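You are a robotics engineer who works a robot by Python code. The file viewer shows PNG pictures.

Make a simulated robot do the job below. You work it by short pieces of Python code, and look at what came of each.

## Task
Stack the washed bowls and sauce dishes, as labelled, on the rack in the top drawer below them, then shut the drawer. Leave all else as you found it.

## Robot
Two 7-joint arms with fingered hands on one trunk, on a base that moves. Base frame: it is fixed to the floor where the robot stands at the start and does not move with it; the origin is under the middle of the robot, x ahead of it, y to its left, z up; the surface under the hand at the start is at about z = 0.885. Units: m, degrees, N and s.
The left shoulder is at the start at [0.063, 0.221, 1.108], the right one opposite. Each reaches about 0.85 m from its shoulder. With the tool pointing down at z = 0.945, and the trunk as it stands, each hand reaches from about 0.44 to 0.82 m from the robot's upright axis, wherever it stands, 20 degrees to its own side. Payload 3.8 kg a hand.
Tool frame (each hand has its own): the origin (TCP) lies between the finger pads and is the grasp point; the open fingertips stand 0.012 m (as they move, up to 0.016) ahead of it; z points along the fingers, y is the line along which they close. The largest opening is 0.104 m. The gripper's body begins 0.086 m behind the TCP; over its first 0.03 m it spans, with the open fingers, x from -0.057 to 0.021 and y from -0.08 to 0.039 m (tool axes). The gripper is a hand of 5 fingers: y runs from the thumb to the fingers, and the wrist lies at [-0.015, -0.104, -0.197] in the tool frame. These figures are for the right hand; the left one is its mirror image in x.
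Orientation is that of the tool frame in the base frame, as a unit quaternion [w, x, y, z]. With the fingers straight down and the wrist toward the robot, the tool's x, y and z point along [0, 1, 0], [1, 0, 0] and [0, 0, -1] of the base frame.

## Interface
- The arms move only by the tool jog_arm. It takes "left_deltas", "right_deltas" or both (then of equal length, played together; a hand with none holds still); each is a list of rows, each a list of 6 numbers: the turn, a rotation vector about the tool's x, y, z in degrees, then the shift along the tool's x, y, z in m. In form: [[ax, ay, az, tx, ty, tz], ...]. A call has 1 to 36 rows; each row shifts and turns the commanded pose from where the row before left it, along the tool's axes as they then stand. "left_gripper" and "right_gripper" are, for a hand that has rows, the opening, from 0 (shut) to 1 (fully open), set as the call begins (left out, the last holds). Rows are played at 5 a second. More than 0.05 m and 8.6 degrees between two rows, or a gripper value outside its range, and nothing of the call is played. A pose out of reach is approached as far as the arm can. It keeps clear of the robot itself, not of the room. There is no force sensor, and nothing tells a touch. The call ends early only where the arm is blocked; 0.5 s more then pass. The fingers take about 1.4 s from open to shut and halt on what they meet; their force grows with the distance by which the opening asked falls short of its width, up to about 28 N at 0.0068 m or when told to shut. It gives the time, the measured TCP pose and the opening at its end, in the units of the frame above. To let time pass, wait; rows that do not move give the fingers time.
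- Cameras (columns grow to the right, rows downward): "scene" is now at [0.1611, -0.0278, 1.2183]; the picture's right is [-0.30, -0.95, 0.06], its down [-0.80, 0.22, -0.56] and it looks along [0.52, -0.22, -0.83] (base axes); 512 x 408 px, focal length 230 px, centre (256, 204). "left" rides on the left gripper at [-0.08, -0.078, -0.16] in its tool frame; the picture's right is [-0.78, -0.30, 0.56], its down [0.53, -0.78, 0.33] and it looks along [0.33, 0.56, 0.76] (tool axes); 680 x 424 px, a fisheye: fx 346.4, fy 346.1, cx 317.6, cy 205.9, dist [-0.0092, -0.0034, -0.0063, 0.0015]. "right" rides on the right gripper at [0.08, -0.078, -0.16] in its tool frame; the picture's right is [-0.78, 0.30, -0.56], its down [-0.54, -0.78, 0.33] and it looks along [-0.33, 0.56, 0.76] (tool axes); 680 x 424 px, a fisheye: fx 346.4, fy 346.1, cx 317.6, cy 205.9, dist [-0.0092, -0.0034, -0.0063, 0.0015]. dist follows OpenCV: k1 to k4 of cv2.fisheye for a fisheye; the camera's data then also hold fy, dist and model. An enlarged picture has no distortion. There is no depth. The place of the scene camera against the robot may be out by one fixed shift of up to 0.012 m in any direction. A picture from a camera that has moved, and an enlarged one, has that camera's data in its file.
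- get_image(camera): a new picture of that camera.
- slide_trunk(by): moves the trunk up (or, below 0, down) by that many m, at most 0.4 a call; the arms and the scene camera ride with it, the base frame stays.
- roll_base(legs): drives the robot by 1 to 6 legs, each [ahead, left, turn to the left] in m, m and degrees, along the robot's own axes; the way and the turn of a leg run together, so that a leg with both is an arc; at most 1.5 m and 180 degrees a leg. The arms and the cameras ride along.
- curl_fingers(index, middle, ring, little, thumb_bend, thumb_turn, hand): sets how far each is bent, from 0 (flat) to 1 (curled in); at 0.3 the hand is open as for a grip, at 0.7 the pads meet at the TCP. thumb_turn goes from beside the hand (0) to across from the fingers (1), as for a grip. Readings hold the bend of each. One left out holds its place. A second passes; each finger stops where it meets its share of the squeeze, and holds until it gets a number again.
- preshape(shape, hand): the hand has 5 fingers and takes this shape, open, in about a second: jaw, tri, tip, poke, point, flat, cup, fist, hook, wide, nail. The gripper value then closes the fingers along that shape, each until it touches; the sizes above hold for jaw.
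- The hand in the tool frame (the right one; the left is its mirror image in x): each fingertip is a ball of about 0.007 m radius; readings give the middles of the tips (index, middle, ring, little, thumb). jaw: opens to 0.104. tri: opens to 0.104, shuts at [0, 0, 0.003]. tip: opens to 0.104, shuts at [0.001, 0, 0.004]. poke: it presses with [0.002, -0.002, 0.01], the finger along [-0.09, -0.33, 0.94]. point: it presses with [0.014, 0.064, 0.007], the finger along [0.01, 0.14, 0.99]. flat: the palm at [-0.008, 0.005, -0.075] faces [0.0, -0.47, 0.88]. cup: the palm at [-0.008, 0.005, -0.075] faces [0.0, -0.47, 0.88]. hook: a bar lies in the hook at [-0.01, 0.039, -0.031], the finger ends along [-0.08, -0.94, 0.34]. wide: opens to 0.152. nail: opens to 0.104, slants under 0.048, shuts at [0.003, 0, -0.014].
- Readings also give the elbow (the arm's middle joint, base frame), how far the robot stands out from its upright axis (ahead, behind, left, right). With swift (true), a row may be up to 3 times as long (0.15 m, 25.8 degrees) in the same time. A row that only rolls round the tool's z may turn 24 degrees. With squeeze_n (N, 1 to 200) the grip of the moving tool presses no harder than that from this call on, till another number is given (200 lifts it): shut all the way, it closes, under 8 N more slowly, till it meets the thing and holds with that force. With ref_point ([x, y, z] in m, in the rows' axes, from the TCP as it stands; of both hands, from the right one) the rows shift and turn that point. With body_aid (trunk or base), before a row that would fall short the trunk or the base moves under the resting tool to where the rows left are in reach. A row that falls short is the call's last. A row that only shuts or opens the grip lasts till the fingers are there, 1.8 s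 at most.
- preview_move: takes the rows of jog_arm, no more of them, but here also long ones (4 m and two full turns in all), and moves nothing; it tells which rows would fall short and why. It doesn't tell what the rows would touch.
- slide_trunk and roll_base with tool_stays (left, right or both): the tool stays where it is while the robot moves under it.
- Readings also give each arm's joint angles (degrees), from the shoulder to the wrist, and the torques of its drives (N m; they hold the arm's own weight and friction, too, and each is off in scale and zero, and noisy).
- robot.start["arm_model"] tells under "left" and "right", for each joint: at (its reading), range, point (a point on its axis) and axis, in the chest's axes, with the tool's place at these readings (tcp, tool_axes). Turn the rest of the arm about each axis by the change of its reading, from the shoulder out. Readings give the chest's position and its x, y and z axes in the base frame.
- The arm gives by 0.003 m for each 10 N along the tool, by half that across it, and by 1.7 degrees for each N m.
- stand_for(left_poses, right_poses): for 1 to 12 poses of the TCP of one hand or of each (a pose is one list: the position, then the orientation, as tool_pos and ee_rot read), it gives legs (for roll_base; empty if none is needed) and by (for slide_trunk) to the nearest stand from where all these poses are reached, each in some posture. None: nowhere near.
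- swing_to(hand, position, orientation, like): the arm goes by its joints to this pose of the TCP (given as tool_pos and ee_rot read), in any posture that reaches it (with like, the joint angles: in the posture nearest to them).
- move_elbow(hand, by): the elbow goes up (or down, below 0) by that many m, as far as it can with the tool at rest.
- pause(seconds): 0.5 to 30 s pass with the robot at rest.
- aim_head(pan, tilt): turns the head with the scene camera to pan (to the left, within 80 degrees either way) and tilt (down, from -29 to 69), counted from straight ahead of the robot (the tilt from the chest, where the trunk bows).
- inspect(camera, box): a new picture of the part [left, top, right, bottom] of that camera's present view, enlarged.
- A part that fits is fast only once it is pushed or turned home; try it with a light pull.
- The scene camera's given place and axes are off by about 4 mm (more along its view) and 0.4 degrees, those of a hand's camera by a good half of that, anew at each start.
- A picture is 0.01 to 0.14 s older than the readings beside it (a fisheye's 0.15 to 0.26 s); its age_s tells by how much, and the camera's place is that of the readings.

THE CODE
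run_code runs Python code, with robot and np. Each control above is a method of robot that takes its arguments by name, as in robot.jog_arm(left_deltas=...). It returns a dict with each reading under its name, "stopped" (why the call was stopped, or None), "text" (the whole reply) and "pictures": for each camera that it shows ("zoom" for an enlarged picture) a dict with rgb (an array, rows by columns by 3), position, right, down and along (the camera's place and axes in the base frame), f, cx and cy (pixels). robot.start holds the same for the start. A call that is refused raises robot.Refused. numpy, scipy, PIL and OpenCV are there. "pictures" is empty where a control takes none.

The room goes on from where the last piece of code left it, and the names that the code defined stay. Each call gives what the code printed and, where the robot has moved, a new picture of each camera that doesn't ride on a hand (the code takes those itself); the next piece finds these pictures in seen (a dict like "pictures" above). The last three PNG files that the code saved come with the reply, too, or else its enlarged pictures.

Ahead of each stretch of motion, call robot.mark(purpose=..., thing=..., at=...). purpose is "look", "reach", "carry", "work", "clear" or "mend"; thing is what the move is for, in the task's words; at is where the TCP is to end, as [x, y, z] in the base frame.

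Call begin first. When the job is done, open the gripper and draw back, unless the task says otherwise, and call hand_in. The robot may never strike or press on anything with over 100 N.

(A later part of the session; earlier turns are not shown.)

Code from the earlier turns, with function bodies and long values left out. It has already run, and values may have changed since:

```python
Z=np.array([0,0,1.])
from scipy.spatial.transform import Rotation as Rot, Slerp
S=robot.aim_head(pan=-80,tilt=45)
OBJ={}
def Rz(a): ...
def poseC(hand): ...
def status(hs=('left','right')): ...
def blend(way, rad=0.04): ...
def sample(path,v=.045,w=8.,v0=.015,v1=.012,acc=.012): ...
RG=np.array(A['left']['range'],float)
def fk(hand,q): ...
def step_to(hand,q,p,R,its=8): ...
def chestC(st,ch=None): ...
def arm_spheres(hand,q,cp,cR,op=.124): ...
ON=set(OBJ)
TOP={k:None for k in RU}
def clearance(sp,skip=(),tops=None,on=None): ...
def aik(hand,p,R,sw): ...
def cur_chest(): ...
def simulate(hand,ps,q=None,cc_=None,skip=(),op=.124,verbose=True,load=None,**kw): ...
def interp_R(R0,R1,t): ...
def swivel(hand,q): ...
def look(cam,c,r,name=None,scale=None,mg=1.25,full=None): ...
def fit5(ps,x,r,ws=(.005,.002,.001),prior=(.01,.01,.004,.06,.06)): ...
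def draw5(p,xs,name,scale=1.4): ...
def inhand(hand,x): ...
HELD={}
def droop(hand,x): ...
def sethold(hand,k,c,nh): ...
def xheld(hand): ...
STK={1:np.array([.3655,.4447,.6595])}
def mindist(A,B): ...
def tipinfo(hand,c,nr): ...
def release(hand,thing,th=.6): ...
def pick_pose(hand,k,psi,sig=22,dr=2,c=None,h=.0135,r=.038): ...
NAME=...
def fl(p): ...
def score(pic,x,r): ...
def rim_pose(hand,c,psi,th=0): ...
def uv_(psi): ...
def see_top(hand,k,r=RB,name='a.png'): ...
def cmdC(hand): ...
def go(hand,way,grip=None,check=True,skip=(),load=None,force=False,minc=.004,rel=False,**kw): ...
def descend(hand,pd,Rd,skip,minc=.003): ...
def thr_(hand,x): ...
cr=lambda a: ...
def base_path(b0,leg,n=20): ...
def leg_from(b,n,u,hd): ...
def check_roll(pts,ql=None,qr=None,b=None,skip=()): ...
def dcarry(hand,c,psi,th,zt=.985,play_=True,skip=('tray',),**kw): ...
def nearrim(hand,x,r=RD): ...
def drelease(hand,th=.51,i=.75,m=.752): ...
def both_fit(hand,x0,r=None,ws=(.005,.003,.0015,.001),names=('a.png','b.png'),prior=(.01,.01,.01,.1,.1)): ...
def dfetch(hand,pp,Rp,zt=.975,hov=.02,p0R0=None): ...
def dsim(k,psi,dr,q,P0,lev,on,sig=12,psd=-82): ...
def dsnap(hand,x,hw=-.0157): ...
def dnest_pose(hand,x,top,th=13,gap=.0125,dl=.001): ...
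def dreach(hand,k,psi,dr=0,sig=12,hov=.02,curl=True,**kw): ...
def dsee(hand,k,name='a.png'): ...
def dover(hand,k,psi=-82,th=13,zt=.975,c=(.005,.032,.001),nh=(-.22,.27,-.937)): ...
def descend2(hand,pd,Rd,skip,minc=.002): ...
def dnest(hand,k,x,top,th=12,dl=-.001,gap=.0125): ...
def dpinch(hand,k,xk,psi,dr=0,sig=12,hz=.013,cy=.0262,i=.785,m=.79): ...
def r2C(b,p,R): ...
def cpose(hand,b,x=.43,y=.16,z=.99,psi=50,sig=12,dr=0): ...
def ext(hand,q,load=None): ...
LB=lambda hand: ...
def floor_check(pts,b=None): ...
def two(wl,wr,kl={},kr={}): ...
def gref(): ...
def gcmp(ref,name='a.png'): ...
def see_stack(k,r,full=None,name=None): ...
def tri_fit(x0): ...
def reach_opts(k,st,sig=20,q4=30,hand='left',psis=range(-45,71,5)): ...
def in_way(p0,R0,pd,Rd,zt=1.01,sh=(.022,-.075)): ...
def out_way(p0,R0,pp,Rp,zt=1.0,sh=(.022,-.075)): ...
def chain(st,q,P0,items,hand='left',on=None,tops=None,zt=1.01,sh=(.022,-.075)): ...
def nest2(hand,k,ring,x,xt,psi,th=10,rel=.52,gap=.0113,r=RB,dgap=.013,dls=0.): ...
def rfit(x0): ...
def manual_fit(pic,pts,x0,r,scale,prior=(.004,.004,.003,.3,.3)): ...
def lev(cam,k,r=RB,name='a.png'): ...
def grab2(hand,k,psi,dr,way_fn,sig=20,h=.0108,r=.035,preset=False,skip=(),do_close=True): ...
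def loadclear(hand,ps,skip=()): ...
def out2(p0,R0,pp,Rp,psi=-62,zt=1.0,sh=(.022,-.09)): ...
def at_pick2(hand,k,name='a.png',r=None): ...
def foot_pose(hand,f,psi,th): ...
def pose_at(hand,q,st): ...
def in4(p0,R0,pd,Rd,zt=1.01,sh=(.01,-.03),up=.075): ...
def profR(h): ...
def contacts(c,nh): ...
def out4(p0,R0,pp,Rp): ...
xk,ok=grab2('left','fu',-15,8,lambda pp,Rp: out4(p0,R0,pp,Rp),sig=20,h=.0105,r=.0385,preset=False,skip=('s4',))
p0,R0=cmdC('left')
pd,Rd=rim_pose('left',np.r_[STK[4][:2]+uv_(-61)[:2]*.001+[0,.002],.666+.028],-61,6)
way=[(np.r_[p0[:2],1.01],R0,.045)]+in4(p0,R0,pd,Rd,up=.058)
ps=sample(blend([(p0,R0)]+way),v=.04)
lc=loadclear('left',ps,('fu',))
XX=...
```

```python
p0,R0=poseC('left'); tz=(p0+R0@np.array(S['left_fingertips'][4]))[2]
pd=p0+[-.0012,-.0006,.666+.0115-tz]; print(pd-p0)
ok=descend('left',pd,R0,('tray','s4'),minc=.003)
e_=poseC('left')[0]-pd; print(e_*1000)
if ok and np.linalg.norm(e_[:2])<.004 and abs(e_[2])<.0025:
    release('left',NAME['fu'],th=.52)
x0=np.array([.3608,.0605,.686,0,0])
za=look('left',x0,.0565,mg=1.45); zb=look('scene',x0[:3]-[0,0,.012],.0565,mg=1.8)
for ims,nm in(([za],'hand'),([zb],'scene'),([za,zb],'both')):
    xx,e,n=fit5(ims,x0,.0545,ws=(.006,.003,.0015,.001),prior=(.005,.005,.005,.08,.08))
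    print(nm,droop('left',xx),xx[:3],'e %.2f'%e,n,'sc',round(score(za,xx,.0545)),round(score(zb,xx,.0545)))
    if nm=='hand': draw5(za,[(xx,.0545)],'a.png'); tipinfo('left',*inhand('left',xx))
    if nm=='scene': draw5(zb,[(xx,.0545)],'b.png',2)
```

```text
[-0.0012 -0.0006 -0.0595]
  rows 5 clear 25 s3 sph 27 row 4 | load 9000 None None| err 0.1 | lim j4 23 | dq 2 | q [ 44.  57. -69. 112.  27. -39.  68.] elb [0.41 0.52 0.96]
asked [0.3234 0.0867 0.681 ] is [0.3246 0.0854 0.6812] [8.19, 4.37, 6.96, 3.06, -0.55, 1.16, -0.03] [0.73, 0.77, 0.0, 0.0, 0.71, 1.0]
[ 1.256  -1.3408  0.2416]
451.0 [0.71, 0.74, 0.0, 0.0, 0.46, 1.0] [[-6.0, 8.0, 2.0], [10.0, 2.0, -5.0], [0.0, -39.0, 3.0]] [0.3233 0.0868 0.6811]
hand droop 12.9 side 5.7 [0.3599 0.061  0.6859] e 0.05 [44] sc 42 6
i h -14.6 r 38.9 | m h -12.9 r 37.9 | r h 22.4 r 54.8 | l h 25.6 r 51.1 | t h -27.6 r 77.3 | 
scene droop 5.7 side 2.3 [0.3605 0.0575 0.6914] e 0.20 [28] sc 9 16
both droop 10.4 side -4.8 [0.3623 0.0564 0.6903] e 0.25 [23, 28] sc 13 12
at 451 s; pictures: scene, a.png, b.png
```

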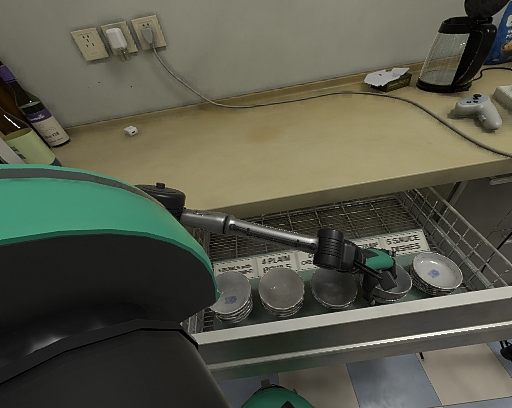

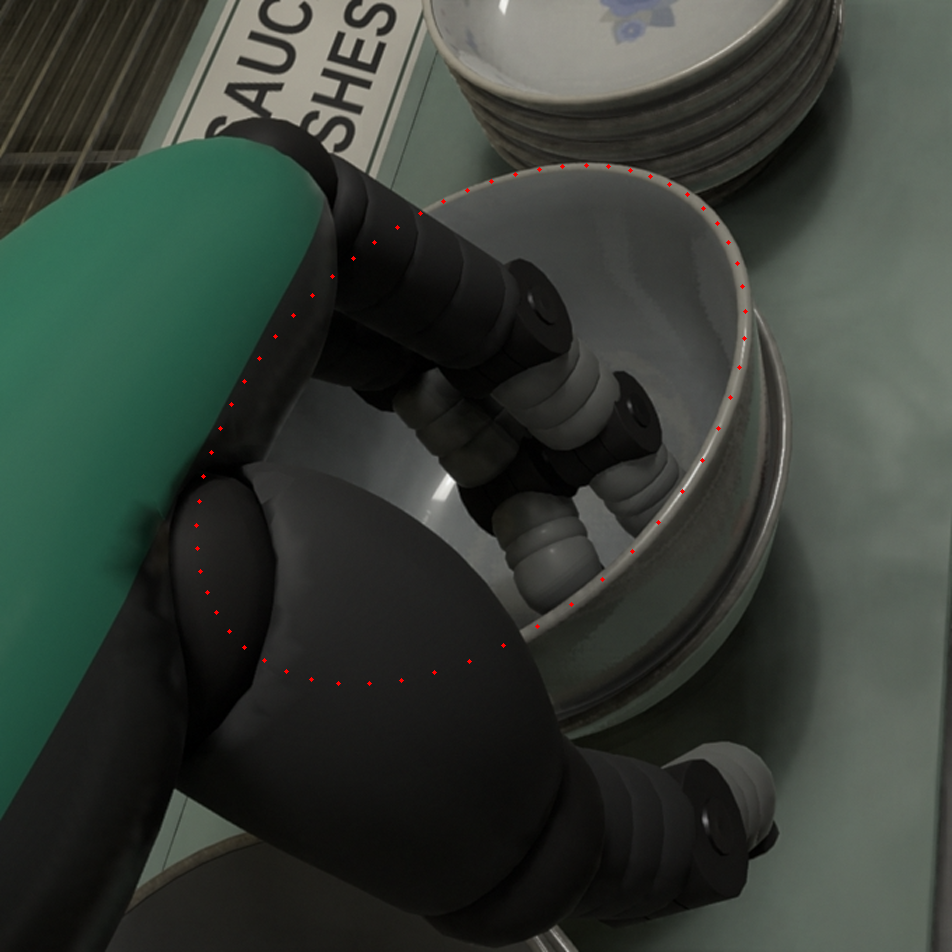

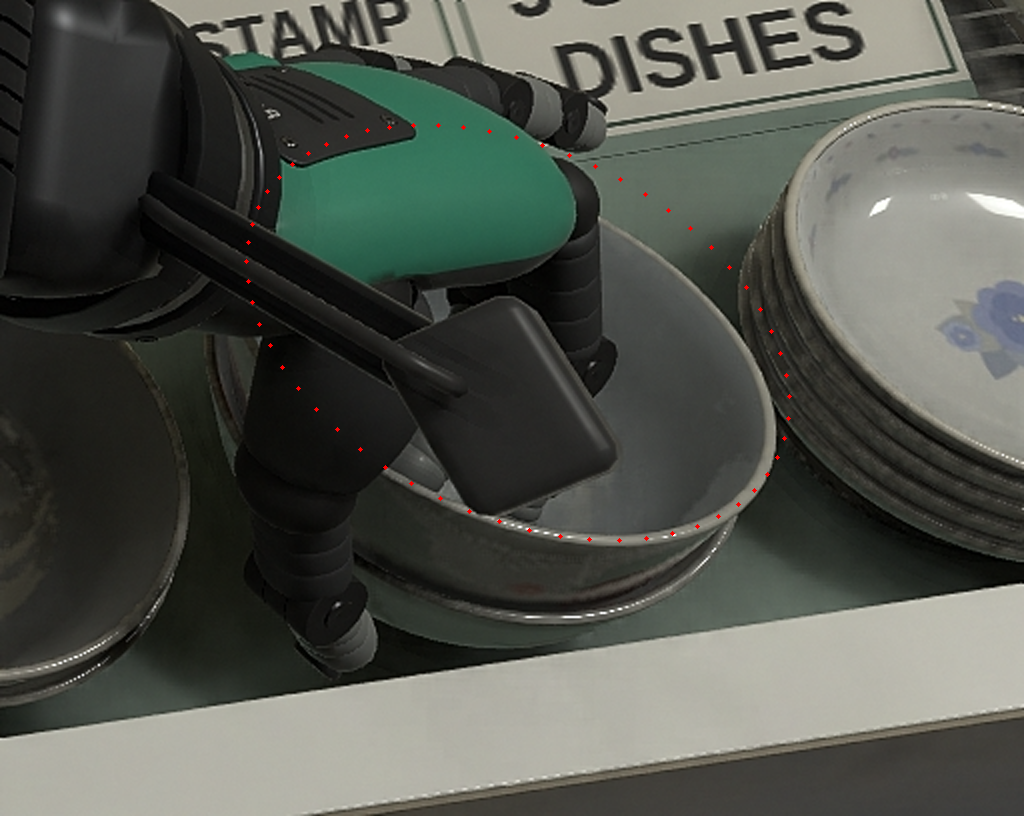

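```python
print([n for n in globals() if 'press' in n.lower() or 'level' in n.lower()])
x0=np.array([.3599,.061,.6859,0,0]); xh_,e,n=fit5([za],np.array([.3608,.0605,.686,0,0]),.0545,ws=(.006,.003,.0015,.001),prior=(.005,.005,.005,.08,.08))
for ims,nm in(([za],'hand'),([zb],'scene'),([za,zb],'both')):
    xx,e,n=fit5(ims,xh_,.0545,ws=(.003,.0015,.001),prior=(.005,.005,.005,.08,.08)); XX[nm]=xx
    nw=Rot.from_rotvec([xx[3],xx[4],0]).apply(Z); az=np.degrees(np.arctan2(-nw[1],-nw[0])); tl=np.degrees(np.arccos(nw[2]))
    hp=xx[:3]+.0545*np.r_[uv_(az)[:2]*nw[2],np.sin(np.radians(tl))]
    print(nm,droop('left',xx),xx[:3],'tilt %.1f high az %.0f'%(tl,az),'high point',hp,'e %.2f'%e,n,'sc',round(score(za,xx,.0545)),round(score(zb,xx,.0545)))
draw5(zb,[(XX['scene'],.0545)],'b.png',2)
p0,R0=poseC('left'); print((np.array(S['left_fingertips'])@R0.T+p0).round(4))
xl=see_top('scene',4,r=.0545,name='a.png')
```

```text
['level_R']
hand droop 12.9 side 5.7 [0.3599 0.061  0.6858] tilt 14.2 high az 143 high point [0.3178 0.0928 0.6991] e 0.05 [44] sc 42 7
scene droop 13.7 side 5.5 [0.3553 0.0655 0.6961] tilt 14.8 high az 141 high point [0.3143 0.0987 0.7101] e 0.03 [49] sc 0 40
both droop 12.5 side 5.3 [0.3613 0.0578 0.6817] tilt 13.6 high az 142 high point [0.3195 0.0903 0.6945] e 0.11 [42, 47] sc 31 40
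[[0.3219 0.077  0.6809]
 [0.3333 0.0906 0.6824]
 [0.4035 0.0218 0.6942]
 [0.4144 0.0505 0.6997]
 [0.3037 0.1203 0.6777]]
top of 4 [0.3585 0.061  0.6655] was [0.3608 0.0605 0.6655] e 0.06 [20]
at 451 s; pictures: b.png, a.png
```

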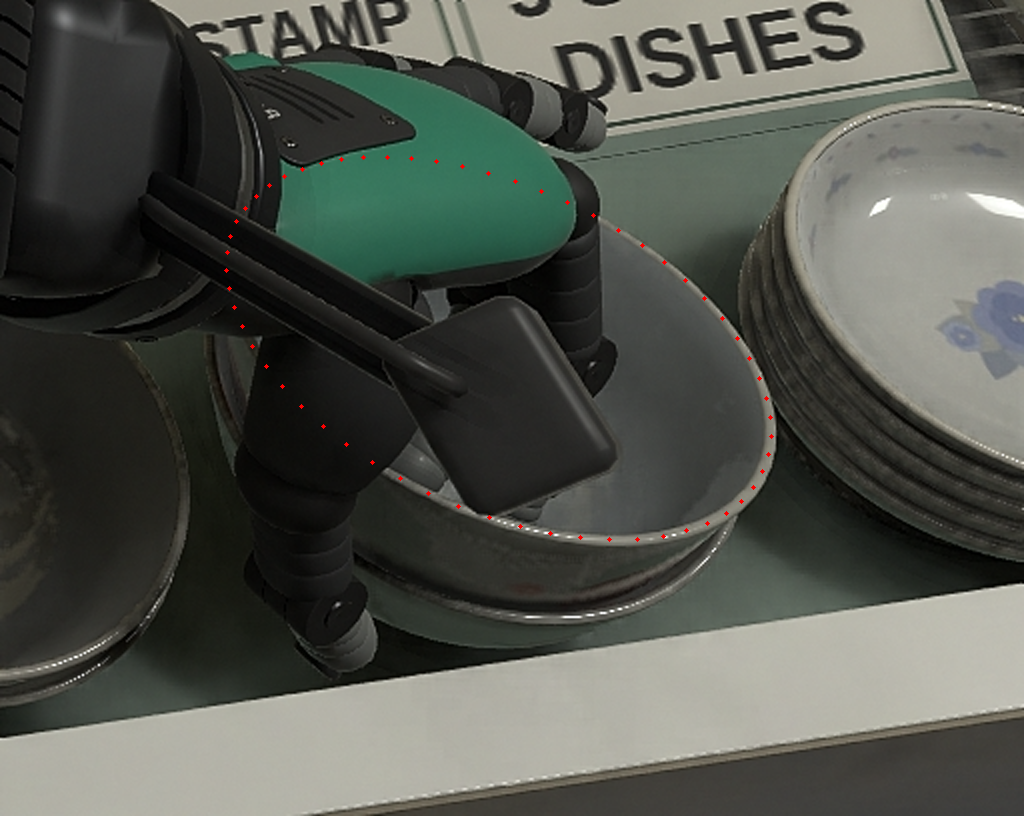

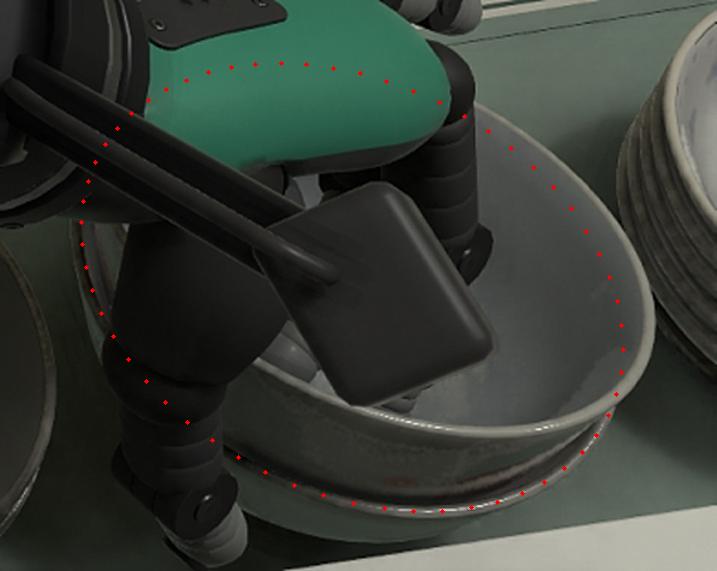

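```python
p0,R0=poseC('left'); ti=p0+R0@np.array(S['left_fingertips'][0])
a1=np.array([.3135,.0865,.7125])-ti; a2=np.array([.3125,.0873,.6955])-ti
robot.mark(purpose='mend',thing=NAME['fu'],at=fl(p0+a2))
way=[(p0+[.001,-.001,a1[2]],R0,.006),(p0+a1,R0,.004),(p0+a2,R0)]
ok=go('left',way,skip=('s4','tray'),v=.012,v1=.003,v0=.008,rel=True)
p_,R_=poseC('left'); print((np.array(S['left_fingertips'])@R_.T+p_).round(4)[[0,1,4]],S['left_bend'])
def fu_now(x0,names=('a.png','b.png')):
    za=look('left',x0,.0565,mg=1.45); zb=look('scene',x0[:3]-[0,0,.012],.0565,mg=1.8); out={}
    for z_,nm in((za,'hand'),(zb,'scene')):
        best=None
        for tl in (-3,0,3,6,9,12):
            for dz in(-.003,0,.003):
                y=x0.copy(); y[2]+=dz; y[3:]=np.radians(tl)*np.array([np.sin(np.radians(142)),-np.cos(np.radians(142))])
                try: xx,e,n=fit5([z_],y,.0545,ws=(.003,.0015,.001),prior=(.004,.004,.002,.08,.08))
                except Exception: continue
                sc=score(z_,xx,.0545)
                if best is None or sc>best[0]: best=(sc,xx)
        xx=best[1]; nw=Rot.from_rotvec([xx[3],xx[4],0]).apply(Z); out[nm]=xx
        print(nm,xx[:3],'tilt %.1f high az %.0f'%(np.degrees(np.arccos(nw[2])),np.degrees(np.arctan2(-nw[1],-nw[0]))),'score %.0f'%best[0])
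    draw5(za,[(out['hand'],.0545)],names[0]); draw5(zb,[(out['scene'],.0545)],names[1],2); return out
o_=fu_now(np.array([.36,.0608,.685,0,0]))
```

```text
rows 6 clear 28 s3 sph 27 row 0 | load 9000 None None| err 0.1 | lim j4 25 | dq 2 | q [ 43.  59. -68. 117.  26. -41.  69.] elb [0.42 0.53 0.97]
[[0.3088 0.0965 0.697 ]
 [0.3215 0.1046 0.6949]
 [0.2963 0.126  0.6923]] [0.73, 0.74, 0.0, 0.0, 0.49, 1.0]
hand [0.3574 0.0624 0.6794] tilt 0.8 high az 98 score 37
scene [0.3597 0.0602 0.6779] tilt 1.1 high az 2 score 37
at 453 s; pictures: scene, a.png, b.png
```

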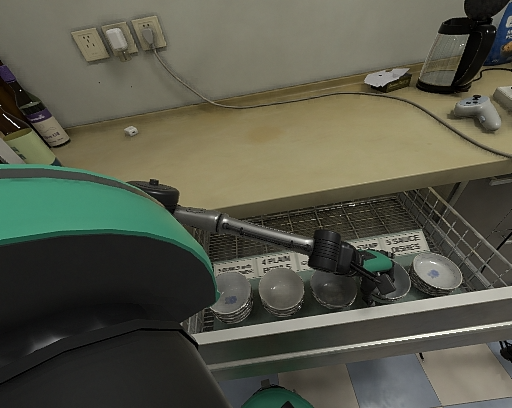

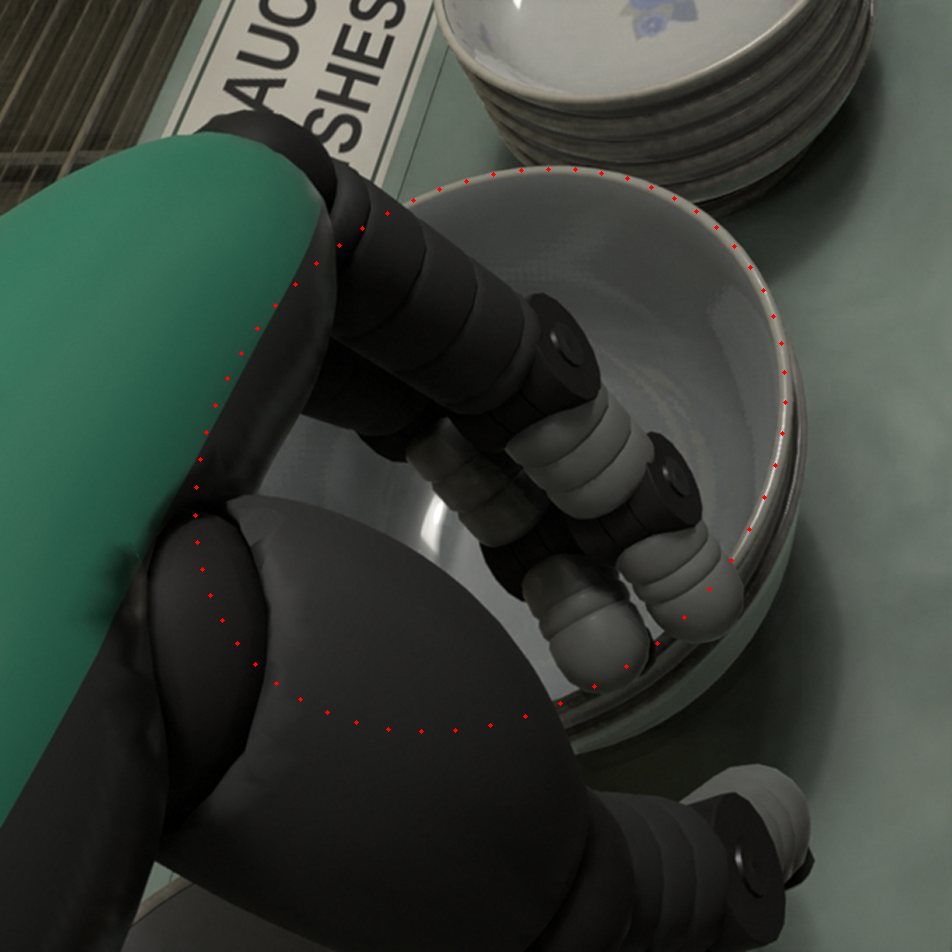

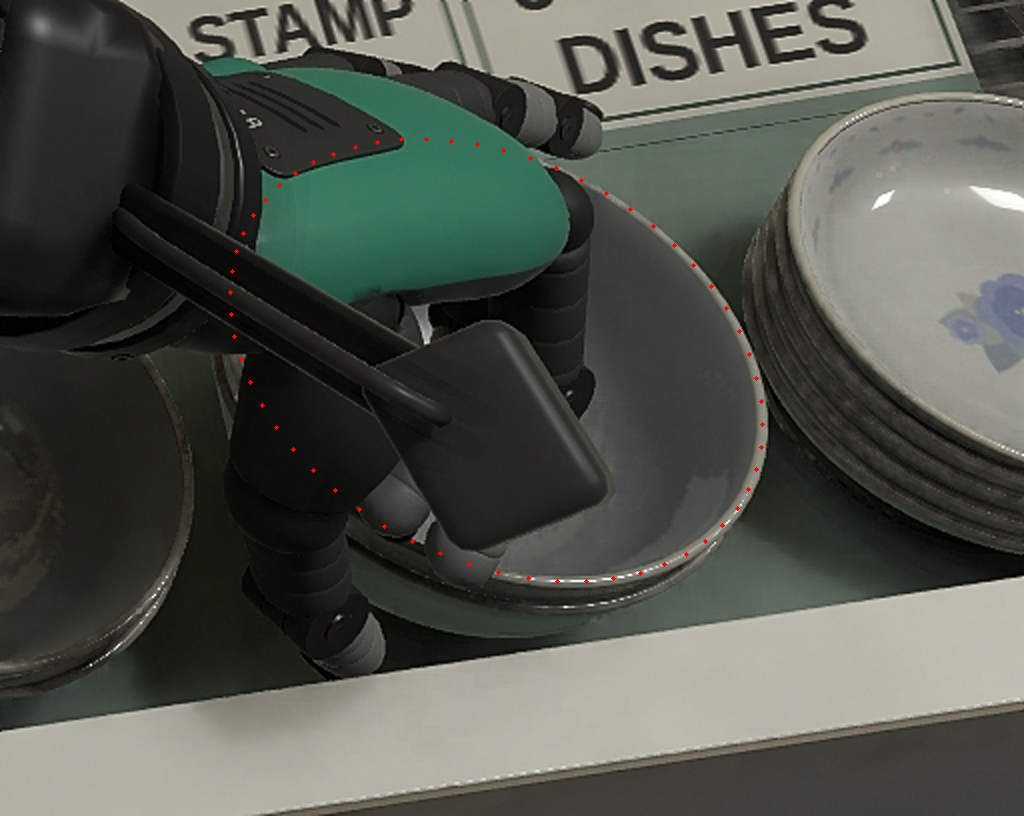

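```python
STK[4]=np.array([.359,.061,.679]); TOP[4]=.68
print([k for k in S.keys()]); print(RG)
print(S['text'] if 'text' in S else '')
```

```text
['stopped', 'text', 'time', 'left_tool_pos', 'left_ee_rot', 'left_opening', 'left_shape', 'left_bend', 'left_fingertips', 'left_joint angles', 'left_joint torques', 'left_elbow', 'right_tool_pos', 'right_ee_rot', 'right_opening', 'right_shape', 'right_bend', 'right_fingertips', 'right_joint angles', 'right_joint torques', 'right_elbow', "left joints allow a turn about the tool's z of", 'trunk travel left (down, up)', 'robot x, y, heading', 'stands out', 'chest position', 'chest axes', 'head pan, tilt', 'pictures']
[[ -66.  170.]
 [ -23.  147.]
 [-147.  147.]
 [   2.  144.]
 [-164.  164.]
 [-115.  115.]
 [-172.  172.]]
time: 452.6
left_tool_pos: [0.3275, 0.0227, 0.6952]
left_ee_rot: [0.03, 0.977, 0.131, -0.164]
left_opening: 0.017
left_shape: fingers
left_bend: [0.73, 0.74, 0.0, 0.0, 0.49, 1.0]
left_fingertips: [[-0.0052, -0.0001, -0.0001], [0.0097, -0.001, -0.0031], [0.0328, 0.0959, -0.0237], [0.053, 0.0762, -0.0369], [-0.0006, -0.032, 0.0028]]
left_joint angles: [43.5, 59.1, -69.0, 117.4, 25.3, -41.0, 70.1]
left_joint torques: [6.92, 4.13, 6.09, 2.49, -0.48, 0.81, -0.02]
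left_elbow: [0.5305, 0.4217, 0.9674]
right_tool_pos: [-0.0656, -0.1064, 0.9816]
right_ee_rot: [-0.029, 0.905, 0.404, 0.129]
right_opening: 0.0176
right_shape: fingers
right_bend: [0.73, 0.74, 0.0, 0.0, 0.51, 1.0]
right_fingertips: [[0.0066, -0.0006, 0.0006], [-0.0104, -0.0012, -0.0046], [-0.0333, 0.0982, -0.024], [-0.0529, 0.0752, -0.0359], [-0.0005, -0.0314, 0.0036]]
right_joint angles: [97.8, 103.1, -77.2, 126.9, 110.4, -57.4, 1.6]
right_joint torques: [6.64, 1.41, 6.03, -1.06, 0.38, 0.97, -0.02]
right_elbow: [-0.4135, 0.1643, 1.1179]
left joints allow a turn about the tool's z of: [20.0, -130.0]
trunk travel left (down, up): [-0.189, 0.267]
robot x, y, heading: [0.0432, 0.3912, -66.5]
stands out: [0.562, 0.353, 0.53, 0.577]
chest position: [0.054, 0.3692, 1.1156]
chest axes: [[0.3935, -0.9004, -0.1855], [0.9163, 0.4004, 0.0001], [0.0742, -0.17, 0.9826]]
head pan, tilt: [48.0, 36.1]
at 453 s; pictures: none, as the robot has not moved
```

```python
def Rpush(s,yaw=0,roll=0):
    t=np.radians(s); R=np.array([[0,1.,0],[np.sin(t),0,np.cos(t)],[np.cos(t),0,-np.sin(t)]]).T
    return Rz(yaw)@Rot.from_rotvec([np.radians(roll),0,0]).as_matrix()@R
print(np.linalg.det(Rpush(30)))
PIP=np.array([-.005,.015,-.022])
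def push_pose(nface,u,z,s,yaw=0,roll=0):
    R=Rpush(s,yaw,roll); return np.array([nface-.0105,u,z])-R@PIP,R
cp,cR=cur_chest(); print('shoulder',cp+cR@fk('right',np.array(S['right_joint angles']))[2][1], 'swivel now',swivel('right',np.array(S['right_joint angles'])))
p_,R_=poseC('right'); print(p_,R_.round(2))
for u in (.15,.05):
  for s in (25,35,45):
    for yaw in (0,20):
        out=[]
        for nf in (.19,.525):
            p,R=push_pose(nf,u,.735,s,yaw)
            out.append([ (sw,q.round().astype(int).tolist()) for sw in (30,55) for q in aik('right',cR.T@(p-cp),cR.T@R,sw)][:2])
        print(u,s,yaw,out)
```

```text
1.0
shoulder [-0.1866  0.207   1.1084] swivel now 87.00385438403582
[-0.0389 -0.1188  0.9816] [[ 0.45  0.88  0.17]
 [ 0.85 -0.48  0.2 ]
 [ 0.26  0.05 -0.97]]
0.15 25 0 [[(55, [23, 42, -80, 101, -131, -44, 155])], []]
0.15 25 20 [[(30, [-1, 26, -35, 95, 143, -48, -131])], []]
0.15 35 0 [[(55, [22, 47, -79, 110, -118, -32, 143])], []]
0.15 35 20 [[(30, [-4, 29, -33, 104, 126, -40, -115])], []]
0.15 45 0 [[(30, [-4, 39, -47, 117, -148, -4, 162]), (55, [24, 49, -78, 117, -91, -23, 119])], [(30, [45, -16, -64, 43, -137, -8, 163]), (55, [55, -13, -85, 43, -96, -16, 145])]]
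0.15 45 20 [[(30, [-5, 30, -32, 111, 104, -35, -93]), (55, [14, 46, -56, 111, 142, -18, -117])], []]
0.05 25 0 [[(30, [-4, 24, -27, 94, 155, -40, -142])], []]
0.05 25 20 [[(30, [6, 20, -21, 83, 133, -62, -118]), (55, [16, 35, -44, 83, 161, -53, -134])], []]
0.05 35 0 [[(30, [-6, 26, -24, 103, 136, -29, -124])], []]
0.05 35 20 [[(30, [3, 22, -19, 92, 119, -56, -106]), (55, [14, 39, -41, 92, 148, -43, -121])], []]
0.05 45 0 [[(30, [-7, 27, -23, 110, 105, -23, -92])], [(55, [59, -15, -76, 25, -155, -19, -157])]]
0.05 45 20 [[(30, [2, 24, -18, 100, 104, -52, -91]), (55, [13, 41, -39, 100, 130, -36, -103])], []]
at 453 s; pictures: none, as the robot has not moved
```

```python
qr0=np.array(S['right_joint angles'])
def fist_spheres(R,p):
    a=np.array([0,.6018,.7987]); W=np.array([-.015,-.1044,-.1973])
    L=[(*W,.036),(*(W+a*.03),.034),(*(W+a*.055),.034),(*(W+a*.08),.033),(.084,-.085,-.169,.019),(.05,-.084,-.168,.012),(-.015,-.02,-.1,.03),(-.003,.01,-.082,.02),(-.035,.005,-.085,.02),(0,.03,-.066,.014),(-.02,.03,-.066,.014),(-.04,.026,-.07,.013),(0,-.026,-.066,.019)]
    L=np.array(L); return np.c_[L[:,:3]@R.T+p,L[:,3]]
def push_plan(st,u,z,s,yaw,P0):
    pa,R=push_pose(.165,u,z,s,yaw); pb,_=push_pose(.215,u,z,s,yaw); pe,_=push_pose(.524,u,z,s,yaw)
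    via=np.r_[min(pa[0]-.01,P0[0][0]),(pa[1]*.7+P0[0][1]*.3),.87]
    return [(via,interp_R(P0[1],R,.7),.05),(pa,R,.03),(pb,R)],(pe,R)
res=[]
for hd in (-30,-20,-10,0):
  for n in (-.1,-.16,-.22,-.28):
    for ub in (.39,.33):
      st=(n,ub,hd); cc_=chestC(np.array(st,float)); P0=pose_at('right',qr0,st)
      for s in (35,50):
        for yaw in (0,20):
          for u in (.19,.1):
            w,pe=push_plan(st,u,.72,s,yaw,P0)
            ps=sample(blend([P0]+w),v=.045)+[(w[-1][0]+(pe[0]-w[-1][0])*t,pe[1]) for t in np.linspace(.15,1,7)]
            q=qr0.copy(); Q=[q]; em=0
            for p,R in ps[1:]:
                q,e=step_to('right',q,cc_[1].T@(p-cc_[0]),cc_[1].T@R); Q.append(q); em=max(em,e)
                if em>.002: break
            if em>.002: continue
            Q=np.array(Q); mg=np.minimum(Q-RG[:,0],RG[:,1]-Q).min()
            res.append((round(mg),round(abs(Q[:,5]).min()),round(abs(np.diff(Q,axis=0)).max()),st,u,s,yaw,Q[-8].round().astype(int).tolist(),Q[-1].round().astype(int).tolist()))
print(len(res))
for r_ in sorted([r for r in res if r[0]>=10],key=lambda r:r[2])[:25]: print(r_)
```

```text
2
at 453 s; pictures: none, as the robot has not moved
```

```python
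for r_ in res: print(r_)
def runq(hand,q,ps,cc_):
    Q=[np.array(q,float)]
    for p,R in ps:
        q,e=step_to(hand,Q[-1],cc_[1].T@(p-cc_[0]),cc_[1].T@R)
        if e>.002: return None
        Q.append(q)
    return np.array(Q)
def qstat(Q): return round(np.minimum(Q-RG[:,0],RG[:,1]-Q).min()),round(abs(Q[:,5]).min()),round(abs(np.diff(Q,axis=0)).max()),round(Q[:,3].min())
# straight push only, any starting posture
out=[]
for hand in ('right','left'):
  for st in [(-.05,.39,-53),(-.1,.37,-35),(-.14,.37,-20),(-.2,.37,-20),(-.2,.35,0),(-.26,.35,0),(-.2,.2,-20),(-.26,.2,-20),(-.2,.1,0),(-.26,.1,0)]:
    cc_=chestC(np.array(st,float)); best=[]
    for s in (35,45,55):
      for yaw in ((0,20,35) if hand=='right' else (0,-20,-35)):
        for u in (.3,.19,.08):
          pa,R=push_pose(.165,u,.72,s,yaw); ps=[(pa+[.36*t,0,0],R) for t in np.linspace(0,1,9)[1:]]
          for sw in (35,60,85):
            for q in aik(hand,cc_[1].T@(pa-cc_[0]),cc_[1].T@R,sw):
                Q=runq(hand,q,ps,cc_)
                if Q is not None:
                    m=qstat(Q)
                    if m[0]>=8 and m[3]>=28: best.append((m[2],m,s,yaw,u,sw,Q[0].round().astype(int).tolist(),Q[-1].round().astype(int).tolist()))
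    best.sort(key=lambda t:t[0]); print(hand,st,len(best))
    for b_ in best[:3]: print('    ',b_[1:])
```

```text
(1, 0, 38, (-0.16, 0.39, -20), 0.1, 50, 20, [88, 59, -141, 109, 98, 48, -28], [79, 6, -138, 27, 85, 35, 32])
(0, 3, 21, (-0.22, 0.39, 0), 0.1, 50, 20, [85, 77, -142, 111, 98, 54, -26], [81, 30, -134, 40, 94, 37, 22])
right (-0.05, 0.39, -53) 1
     ((9, 3, 22, 35), 55, 0, 0.08, 60, [10, 52, -53, 118, -31, -4, 61], [57, -14, -72, 35, -18, 3, 59])
right (-0.1, 0.37, -35) 21
     ((17, 19, 17, 52), 55, 0, 0.19, 35, [12, 50, -74, 125, -64, -40, 89], [50, -6, -67, 52, -38, -19, 77])
     ((19, 27, 17, 52), 55, 0, 0.19, 60, [47, 49, -111, 125, -59, -59, 102], [64, -4, -94, 52, -34, -27, 104])
     ((9, 32, 17, 52), 55, 0, 0.19, 85, [73, 35, -138, 125, -51, -76, 115], [75, -7, -116, 52, -27, -32, 123])
right (-0.14, 0.37, -20) 34
     ((25, 23, 15, 54), 45, 0, 0.19, 35, [2, 50, -66, 119, -86, -51, 110], [46, 4, -58, 54, -77, -23, 114])
     ((25, 36, 15, 54), 45, 0, 0.19, 60, [38, 52, -105, 119, -73, -71, 114], [61, 9, -90, 54, -56, -36, 126])
     ((10, 45, 15, 54), 45, 0, 0.19, 85, [66, 40, -137, 119, -60, -90, 122], [74, 6, -117, 54, -40, -45, 138])
right (-0.2, 0.37, -20) 0
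right (-0.2, 0.35, 0) 45
     ((17, 28, 13, 66), 55, 0, 0.19, 35, [-15, 50, -45, 127, -68, -56, 98], [41, 20, -44, 66, -36, -28, 77])
     ((17, 35, 13, 66), 55, 0, 0.19, 60, [22, 60, -85, 127, -59, -75, 108], [56, 28, -72, 66, -31, -35, 100])
     ((17, 43, 13, 66), 55, 0, 0.19, 85, [64, 53, -129, 127, -47, -92, 121], [78, 28, -112, 66, -21, -43, 125])
right (-0.26, 0.35, 0) 14
     ((22, 16, 21, 40), 55, 0, 0.19, 35, [-12, 41, -36, 122, -60, -46, 88], [52, 7, -35, 40, -49, -16, 81])
     ((22, 21, 21, 40), 55, 0, 0.19, 60, [15, 55, -66, 122, -54, -64, 102], [58, 13, -58, 40, -42, -21, 99])
     ((22, 28, 21, 40), 55, 0, 0.19, 85, [56, 56, -111, 122, -44, -79, 116], [72, 16, -98, 40, -28, -28, 122])
right (-0.2, 0.2, -20) 0
right (-0.26, 0.2, -20) 0
right (-0.2, 0.1, 0) 18
     ((26, 44, 15, 52), 55, 0, 0.08, 35, [32, 32, -95, 116, -53, -89, 97], [60, 8, -78, 52, -30, -44, 100])
     ((11, 48, 15, 52), 55, 0, 0.08, 60, [56, 26, -118, 116, -36, -104, 112], [72, 8, -103, 52, -16, -48, 114])
     ((22, 17, 15, 55), 55, 20, 0.08, 35, [17, 45, -77, 122, -60, -56, 91], [55, 14, -65, 55, -36, -17, 88])
right (-0.26, 0.1, 0) 0
left (-0.05, 0.39, -53) 0
left (-0.1, 0.37, -35) 9
     ((9, 66, 7, 82), 35, -35, 0.19, 35, [37, 23, -113, 102, -70, -106, 109], [60, 43, -103, 82, -58, -66, 139])
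     ((11, 57, 7, 89), 45, -35, 0.19, 35, [38, 26, -111, 110, -61, -104, 105], [62, 48, -101, 89, -47, -57, 129])
     ((22, 51, 7, 72), 45, -35, 0.08, 35, [35, 11, -98, 94, -59, -93, 100], [56, 29, -85, 72, -46, -51, 118])
left (-0.14, 0.37, -20) 26
     ((10, 57, 9, 82), 45, -20, 0.3, 35, [40, 31, -115, 114, -62, -105, 108], [65, 38, -101, 82, -42, -57, 127])
     ((25, 39, 9, 79), 45, -35, 0.3, 35, [35, 44, -108, 119, -73, -82, 109], [61, 43, -95, 79, -63, -39, 138])
     ((12, 52, 9, 79), 45, -35, 0.3, 60, [59, 32, -135, 119, -58, -101, 117], [82, 37, -128, 79, -50, -52, 150])
left (-0.2, 0.37, -20) 26
     ((29, 41, 11, 67), 45, -20, 0.3, 35, [27, 39, -92, 114, -68, -86, 105], [54, 33, -78, 67, -53, -41, 123])
     ((12, 51, 11, 67), 45, -20, 0.3, 60, [53, 33, -120, 114, -52, -103, 115], [72, 32, -109, 67, -39, -51, 136])
     ((23, 36, 11, 72), 55, -20, 0.3, 35, [25, 41, -88, 121, -56, -83, 98], [54, 35, -73, 72, -32, -36, 101])
left (-0.2, 0.35, 0) 10
     ((28, 20, 18, 45), 55, -20, 0.3, 35, [29, 34, -89, 116, -54, -65, 89], [60, 5, -72, 45, -40, -20, 98])
     ((28, 26, 18, 45), 55, -20, 0.3, 60, [54, 29, -114, 116, -43, -81, 103], [71, 5, -99, 45, -33, -26, 119])
     ((14, 30, 18, 45), 55, -20, 0.3, 85, [74, 17, -133, 116, -29, -92, 119], [80, 2, -123, 45, -25, -30, 136])
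left (-0.26, 0.35, 0) 0
left (-0.2, 0.2, -20) 39
     ((9, 58, 10, 80), 45, 0, 0.3, 35, [24, 56, -99, 122, -66, -106, 119], [52, 50, -82, 80, -41, -58, 125])
     ((21, 16, 10, 77), 45, -20, 0.3, 85, [-38, 52, -29, 123, -98, -56, 125], [20, 41, -28, 77, -89, -16, 134])
     ((15, 50, 10, 85), 55, 0, 0.3, 35, [12, 60, -83, 129, -61, -96, 114], [44, 51, -65, 85, -29, -50, 107])
left (-0.26, 0.2, -20) 42
     ((17, 32, 12, 69), 55, 0, 0.3, 35, [-24, 45, -33, 127, -66, -66, 100], [34, 32, -31, 69, -35, -32, 83])
     ((17, 38, 12, 69), 55, 0, 0.3, 60, [5, 61, -65, 127, -56, -85, 111], [44, 41, -54, 69, -31, -38, 99])
     ((14, 47, 12, 69), 55, 0, 0.3, 85, [54, 60, -117, 127, -42, -101, 125], [73, 45, -104, 69, -19, -47, 125])
left (-0.2, 0.1, 0) 44
     ((23, 20, 13, 61), 45, 0, 0.3, 60, [-23, 52, -37, 121, -87, -54, 118], [37, 21, -37, 61, -75, -20, 112])
     ((23, 33, 13, 61), 45, 0, 0.3, 85, [15, 65, -80, 121, -74, -75, 121], [51, 30, -68, 61, -60, -33, 124])
     ((16, 21, 13, 67), 55, 0, 0.3, 35, [-38, 33, -14, 128, -75, -30, 95], [37, 21, -32, 67, -30, -21, 65])
left (-0.26, 0.1, 0) 9
     ((21, 10, 20, 41), 55, 0, 0.3, 35, [-25, 32, -16, 123, -59, -29, 81], [50, 10, -27, 41, -40, -10, 68])
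     ((21, 13, 20, 41), 55, 0, 0.3, 60, [-12, 53, -35, 123, -59, -47, 99], [52, 14, -38, 41, -44, -13, 82])
     ((21, 19, 20, 41), 55, 0, 0.3, 85, [26, 66, -78, 123, -53, -64, 113], [61, 20, -68, 41, -41, -19, 109])
at 453 s; pictures: none, as the robot has not moved
```

```python
PIPL=np.array([.012,.015,-.022])
def push_poseL(nface,u,z,s,yaw=0):
    R=Rpush(s,yaw); return np.array([nface-.0105,u,z])-R@PIPL,R
p0,R0=cmdC('left'); ql0=np.array(S['left_joint angles']); ccN=cur_chest()
out=[]
for lift in ((.33,.10,.93,70,-55),(.33,.12,.93,55,-55),(.30,.10,.93,55,-60)):
    Rl=Rpush(lift[3],lift[4]); pl=np.array(lift[:3])
    w1=[(p0+[0,0,.05],R0,.02),(np.r_[p0[0]+.01,p0[1],.84],interp_R(R0,Rl,.2),.04),(pl,Rl)]
    ps1=sample(blend([(p0,R0)]+w1),v=.04); print(lift,end=''); q1=simulate('left',ps1,skip=('s4',))[0]
    for st in [(-.14,.37,-20),(-.2,.37,-20),(-.2,.3,-20),(-.24,.3,-20),(-.16,.39,-30),(-.2,.33,-30),(-.22,.3,-10),(-.26,.25,-20)]:
        cc_=chestC(np.array(st,float)); P0=pose_at('left',q1,st); best=[]
        for s in (40,48):
            for yaw in (-10,-20,-30):
                for u in (.2,.28):
                    pa,R=push_poseL(.15,u,.71,s,yaw); pe,_=push_poseL(.524,u,.71,s,yaw)
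                    w=[(np.r_[pa[0]-.005,pa[1],.88],interp_R(P0[1],R,.7),.06),(pa,R,.04),(pe,R)]
                    ps=sample(blend([P0]+w),v=.04); Q=runq('left',q1,ps[1:],cc_)
                    if Q is not None: m=qstat(Q); best.append((m,s,yaw,u,Q[-11].round().astype(int).tolist(),Q[-1].round().astype(int).tolist()))
        best.sort(key=lambda t:-min(t[0][0],t[0][3]-20)); print('  ',st,P0[0].round(2),len(best),best[:2])
```

```text
(0.33, 0.1, 0.93, 70, -55)  rows 10 clear 32 s3 sph 28 row 0 | load 9000 None None| err 5.3 | lim j4 0 | dq 8 | q [ 69.  60. -67. 144.  22. -85.  75.] elb [0.45 0.5  1.03]
   (-0.14, 0.37, -20) [0.34 0.33 0.93] 0 []
   (-0.2, 0.37, -20) [0.28 0.33 0.93] 0 []
   (-0.2, 0.3, -20) [0.28 0.26 0.93] 0 []
   (-0.24, 0.3, -20) [0.24 0.26 0.93] 0 []
   (-0.16, 0.39, -30) [0.31 0.27 0.93] 0 []
   (-0.2, 0.33, -30) [0.27 0.21 0.93] 0 []
   (-0.22, 0.3, -10) [0.26 0.34 0.93] 0 []
   (-0.26, 0.25, -20) [0.22 0.21 0.93] 0 []
(0.33, 0.12, 0.93, 55, -55)  rows 11 clear 32 fwire sph 28 row 0 | load 9000 None None| err 43.5 | lim j4 0 | dq 20 | q [ 113.   57. -124.  144.    0.  -80.  107.] elb [0.46 0.47 1.13]
   (-0.14, 0.37, -20) [0.36 0.32 0.91] 0 []
   (-0.2, 0.37, -20) [0.3  0.32 0.91] 3 [((0, 52, 39, 27), 40, -10, 0.2, [40, 11, -98, 86, -55, -99, 108], [61, -2, -90, 27, -48, -52, 132]), ((0, 49, 30, 38), 40, -20, 0.2, [48, 16, -107, 92, -52, -95, 112], [65, 7, -100, 38, -47, -49, 138])]
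   (-0.2, 0.3, -20) [0.3  0.25 0.91] 0 []
   (-0.24, 0.3, -20) [0.26 0.25 0.91] 0 []
   (-0.16, 0.39, -30) [0.32 0.26 0.91] 0 []
   (-0.2, 0.33, -30) [0.28 0.2  0.91] 0 []
   (-0.22, 0.3, -10) [0.28 0.34 0.91] 0 []
   (-0.26, 0.25, -20) [0.24 0.2  0.91] 0 []
(0.3, 0.1, 0.93, 55, -60)  rows 10 clear 32 fwire sph 28 row 0 | load 9000 None None| err 37.7 | lim j4 0 | dq 20 | q [ 109.   53. -119.  144.    0.  -80.  105.] elb [0.46 0.45 1.12]
   (-0.14, 0.37, -20) [0.34 0.29 0.92] 0 []
   (-0.2, 0.37, -20) [0.28 0.29 0.92] 5 [((0, 53, 31, 27), 40, -10, 0.2, [43, 10, -102, 86, -51, -101, 110], [62, -2, -94, 27, -44, -53, 132]), ((0, 51, 29, 38), 40, -20, 0.2, [54, 13, -115, 92, -45, -100, 116], [67, 6, -109, 38, -41, -51, 140])]
   (-0.2, 0.3, -20) [0.28 0.22 0.92] 0 []
   (-0.24, 0.3, -20) [0.24 0.22 0.92] 0 []
   (-0.16, 0.39, -30) [0.3  0.23 0.92] 1 [((0, 66, 43, 57), 40, -10, 0.2, [32, 12, -91, 88, -62, -104, 105], [53, 18, -78, 57, -48, -66, 119])]
   (-0.2, 0.33, -30) [0.26 0.17 0.92] 0 []
   (-0.22, 0.3, -10) [0.26 0.3  0.92] 2 [((0, 42, 15, 20), 40, -20, 0.2, [66, 12, -130, 97, -39, -98, 124], [68, -6, -127, 20, -41, -42, 158]), ((0, 42, 30, 29), 48, -10, 0.2, [55, 15, -112, 98, -38, -97, 112], [68, -3, -104, 29, -31, -42, 129])]
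   (-0.26, 0.25, -20) [0.22 0.17 0.92] 0 []
at 453 s; pictures: none, as the robot has not moved
```

```python
for lift in ((.335,.06,.905),(.335,.0,.905)):
    Rl=R0; pl=np.array(lift[:3])
    w1=[(p0+[0,0,.05],R0,.03),(pl,Rl)]
    ps1=sample(blend([(p0,R0)]+w1),v=.04); print(lift,end=''); q1=simulate('left',ps1,skip=('s4',))[0]
    for st in [(-.2,.37,-20),(-.2,.3,-20),(-.24,.3,-20),(-.16,.39,-30),(-.2,.33,-30),(-.22,.3,-10),(-.26,.25,-20),(-.26,.2,-15),(-.24,.25,-10),(-.28,.2,-25)]:
        cc_=chestC(np.array(st,float)); P0=pose_at('left',q1,st); best=[]
        for s in (42,50):
            for yaw in (-10,-20,-30):
                for u in (.2,.28):
                  for fr in (.3,.6):
                    pa,R=push_poseL(.15,u,.71,s,yaw); pe,_=push_poseL(.524,u,.71,s,yaw)
                    w=[(np.r_[pa[0]-.005,(pa[1]+P0[0][1])/2,.87],interp_R(P0[1],R,fr),.06),(pa,R,.04),(pe,R)]
                    ps=sample(blend([P0]+w),v=.04); Q=runq('left',q1,ps[1:],cc_)
                    if Q is not None: m=qstat(Q); best.append((m,s,yaw,u,fr,Q[-11].round().astype(int).tolist(),Q[-1].round().astype(int).tolist()))
        best.sort(key=lambda t:-min(t[0][0],t[0][3]-20)); print('  ',st,P0[0].round(2),len(best),best[:1])
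```

```text
(0.335, 0.06, 0.905)  rows 9 clear 32 s3 sph 28 row 0 | load 9000 None None| err 0.1 | lim j4 17 | dq 6 | q [ 67.  60. -58. 125.  58. -64.  60.] elb [0.45 0.5  1.03]
   (-0.2, 0.37, -20) [0.3 0.3 0.9] 0 []
   (-0.2, 0.3, -20) [0.3  0.23 0.9 ] 0 []
   (-0.24, 0.3, -20) [0.26 0.23 0.9 ] 0 []
   (-0.16, 0.39, -30) [0.32 0.23 0.9 ] 0 []
   (-0.2, 0.33, -30) [0.28 0.17 0.9 ] 0 []
   (-0.22, 0.3, -10) [0.29 0.32 0.9 ] 0 []
   (-0.26, 0.25, -20) [0.24 0.18 0.9 ] 0 []
   (-0.26, 0.2, -15) [0.25 0.17 0.9 ] 0 []
   (-0.24, 0.25, -10) [0.27 0.27 0.9 ] 0 []
   (-0.28, 0.2, -25) [0.21 0.09 0.9 ] 0 []
(0.335, 0.0, 0.905)  rows 9 clear 32 fwire sph 28 row 0 | load 9000 None None| err 0.1 | lim j4 21 | dq 6 | q [ 71.  48. -60. 114.  55. -66.  58.] elb [0.44 0.44 1.01]
   (-0.2, 0.37, -20) [0.33 0.25 0.91] 12 [((4, 54, 16, 32), 42, -10, 0.2, 0.3, [51, 9, -109, 87, -41, -105, 113], [65, 0, -101, 32, -34, -54, 131])]
   (-0.2, 0.3, -20) [0.33 0.18 0.91] 0 []
   (-0.24, 0.3, -20) [0.29 0.18 0.91] 10 [((3, 50, 18, 38), 42, -10, 0.2, 0.6, [48, 25, -104, 97, -48, -99, 113], [65, 11, -97, 38, -41, -50, 134])]
   (-0.16, 0.39, -30) [0.35 0.18 0.91] 13 [((3, 60, 15, 70), 50, -20, 0.2, 0.3, [53, 17, -111, 101, -35, -107, 113], [69, 28, -103, 70, -25, -60, 122])]
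   (-0.2, 0.33, -30) [0.31 0.12 0.91] 7 [((1, 64, 18, 62), 42, -10, 0.2, 0.3, [42, 24, -102, 99, -50, -110, 112], [60, 28, -92, 62, -37, -64, 126])]
   (-0.22, 0.3, -10) [0.33 0.27 0.91] 1 [((1, 41, 16, 32), 50, -10, 0.2, 0.6, [52, 18, -107, 99, -39, -93, 109], [67, -1, -98, 32, -32, -41, 124])]
   (-0.26, 0.25, -20) [0.27 0.13 0.91] 2 [((1, 47, 18, 41), 42, -10, 0.2, 0.6, [45, 35, -101, 103, -52, -94, 114], [64, 18, -93, 41, -46, -47, 136])]
   (-0.26, 0.2, -15) [0.28 0.13 0.91] 0 []
   (-0.24, 0.25, -10) [0.31 0.22 0.91] 0 []
   (-0.28, 0.2, -25) [0.24 0.03 0.91] 0 []
at 453 s; pictures: none, as the robot has not moved
```

```python
import time as _tm
rng=np.random.default_rng(1)
def ppose(hand,nface,u,z,s,yaw):
    R=Rpush(s,yaw); return np.array([nface-.0105,u,z])-R@(PIPL*[1 if hand=='left' else -1,1,1]),R
def trial(hand,v,ret=False):
    n,ub,hd,s,yaw,u,fr,du,zv,lu=v; st=(n,ub,hd); cc_=chestC(np.array(st,float))
    if hand=='left':
        Q1=runq('left',ql0,[(p0+[0,0,.05],R0)]+[(p0+[0,0,.05]+(np.array([.335,lu,.905])-p0-[0,0,.05])*t,R0) for t in(.25,.5,.75,1)],ccN)
        if Q1 is None: return -99
        q1=Q1[-1]
    else: q1=qr0
    P0=pose_at(hand,q1,st); pa,R=ppose(hand,.155,u,.712,s,yaw); pe,_=ppose(hand,.524,u,.712,s,yaw)
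    w=[(np.r_[min(pa[0]-.005,P0[0][0]),pa[1]+du,zv],interp_R(P0[1],R,fr),.06),(pa,R,.04),(pe,R)]
    ps=sample(blend([P0]+w),v=.045); Q=runq(hand,q1,ps[1:],cc_)
    if Q is None: return -99
    m=qstat(Q); sc=min(m[0],m[3]-22,(30-m[2]),20)-8*np.hypot(n+.05,ub-.39)-abs(hd+53)*.03-abs(u-.19)*10
    return (sc,m,Q,ps,w) if ret else sc
LO={'left':[-.3,.2,-45,38,-35,.1,.1,-.15,.84,-.08],'right':[-.3,.25,-45,38,-10,.03,.1,-.2,.84,0]}; HI={'left':[-.1,.42,0,50,0,.32,.9,.05,.9,.08],'right':[-.1,.48,0,50,35,.25,.9,.05,.92,0]}
BEST={}
for hand in ('left','right'):
    t0=_tm.time(); lo=np.array(LO[hand]); hi=np.array(HI[hand]); pop=[]
    while _tm.time()-t0<12: v=lo+(hi-lo)*rng.random(10); pop.append((trial(hand,v),v))
    while _tm.time()-t0<24:
        pop.sort(key=lambda t:-t[0]); pop=pop[:8]; v=np.clip(pop[rng.integers(min(4,len(pop)))][1]+(hi-lo)*.08*rng.standard_normal(10),lo,hi); pop.append((trial(hand,v),v))
    pop.sort(key=lambda t:-t[0]); BEST[hand]=pop
    if pop[0][0]>-99:
        sc,m,Q,ps,w=trial(hand,pop[0][1],True); print(hand,round(sc,1),m,pop[0][1].round(3)); print(Q[::2].round().astype(int))
```

```text
left 16.9 (21, 40, 11, 46) [ -0.195   0.42  -25.095  50.    -28.926   0.187   0.223  -0.15    0.845  -0.021]
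[[  72   44  -61  109   55  -66   58]
 [  72   40  -63  111   48  -68   64]
 [  72   28  -69  111   35  -73   74]
 [  71   14  -76  105   24  -78   82]
 [  69    3  -87  100    8  -83   92]
 [  64    9 -101  104  -14  -89  102]
 [  59   11 -113   98  -32  -94  111]
 [  64   17 -112   93  -30  -84  115]
 [  68   20 -110   85  -28  -71  118]
 [  72   19 -109   71  -27  -57  122]
 [  73   16 -108   56  -29  -46  127]
 [  73   12 -108   46  -31  -40  131]]
right 10.5 (13, 5, 14, 40) [ -0.1     0.382 -34.83   50.     -2.493   0.035   0.382  -0.159   0.856   0.   ]
[[  98  103  -77  127  110  -57    2]
 [  95  107  -83  129  109  -46   -5]
 [  91  108  -99  130  109  -23  -22]
 [  82  100 -111  131  109    5  -36]
 [  74   83 -120  126  105   31  -41]
 [  67   62 -122  115  106   49  -46]
 [  69   50 -116  105  117   46  -48]
 [  71   37 -112   91  124   41  -48]
 [  72   23 -109   73  126   33  -44]
 [  72   11 -107   53  120   27  -35]
 [  71    3 -107   40  111   23  -23]]
at 453 s; pictures: none, as the robot has not moved
```

```python
def full_check(v,verbose=True):
    r=trial('left',v,True)
    if r==-99: return None
    sc,m,Q,ps,w=r; st=v[:3]; cp,cR=chestC(np.array(st,float)); RS=arm_spheres('right',qr0,cp,cR); dm=9; cl=(9,); wa=9
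    for q,(p,R) in zip(Q,ps):
        L=arm_spheres('left',q,cp,cR); dm=min(dm,mindist(L,RS))
        if p[0]<.17: cl=min(cl,clearance(L[:26]),key=lambda t:t[0]); 
        d=Rz(-st[2])[:2,:2]@(L[11,:2]-np.array(st[:2])); wa=min(wa,d[0])
    if verbose: print(np.round(v,3),m,'arms %.0f'%(dm*1000),'clear',round(cl[0]*1000),cl[1:],'wrist ahead %.3f'%wa)
    return sc,m,dm,cl[0],wa
for sc,v in BEST['left'][:4]: full_check(v)
for v in ([-.22,.42,-25,48,-25,.2,.3,-.08,.85,-.02],[-.22,.40,-25,48,-25,.2,.3,-.05,.85,-.02],[-.23,.38,-22,48,-25,.2,.3,-.05,.85,-.02],[-.2,.42,-28,50,-28,.17,.25,-.08,.845,-.02],[-.24,.36,-22,50,-25,.18,.25,-.06,.845,-.02]): full_check(np.array(v,float))
```

```text
[ -0.195   0.42  -25.095  50.    -28.926   0.187   0.223  -0.15    0.845  -0.021] (21, 40, 11, 46) arms 76 clear 22 ('bar', np.int64(24)) wrist ahead 0.222
[ -0.167   0.388 -23.572  45.466 -35.      0.154   0.24   -0.145   0.84   -0.023] (22, 43, 11, 50) arms 79 clear 20 ('bar', np.int64(24)) wrist ahead 0.197
[ -0.192   0.42  -25.644  50.    -29.744   0.19    0.148  -0.147   0.847  -0.009] (21, 41, 12, 49) arms 85 clear 20 ('bar', np.int64(24)) wrist ahead 0.219
[ -0.174   0.42  -22.006  49.28  -29.323   0.196   0.171  -0.15    0.845  -0.005] (18, 43, 11, 50) arms 77 clear 21 ('bar', np.int64(24)) wrist ahead 0.196
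[ -0.22   0.42 -25.    48.   -25.     0.2    0.3   -0.08   0.85  -0.02] (21, 38, 14, 36) arms 141 clear 29 ('bar', np.int64(24)) wrist ahead 0.237
[ -0.22   0.4  -25.    48.   -25.     0.2    0.3   -0.05   0.85  -0.02] (20, 40, 15, 43) arms 185 clear 26 ('bar', np.int64(24)) wrist ahead 0.226
[ -0.23   0.38 -22.    48.   -25.     0.2    0.3   -0.05   0.85  -0.02] (19, 35, 15, 38) arms 189 clear 27 ('bar', np.int64(24)) wrist ahead 0.225
[ -0.2     0.42  -28.     50.    -28.      0.17    0.25   -0.08    0.845  -0.02 ] (21, 40, 14, 44) arms 132 clear 24 ('bar', np.int64(24)) wrist ahead 0.235
[ -0.24    0.36  -22.     50.    -25.      0.18    0.25   -0.06    0.845  -0.02 ] (22, 31, 15, 34) arms 180 clear 24 ('bar', np.int64(24)) wrist ahead 0.239
at 453 s; pictures: none, as the robot has not moved
```

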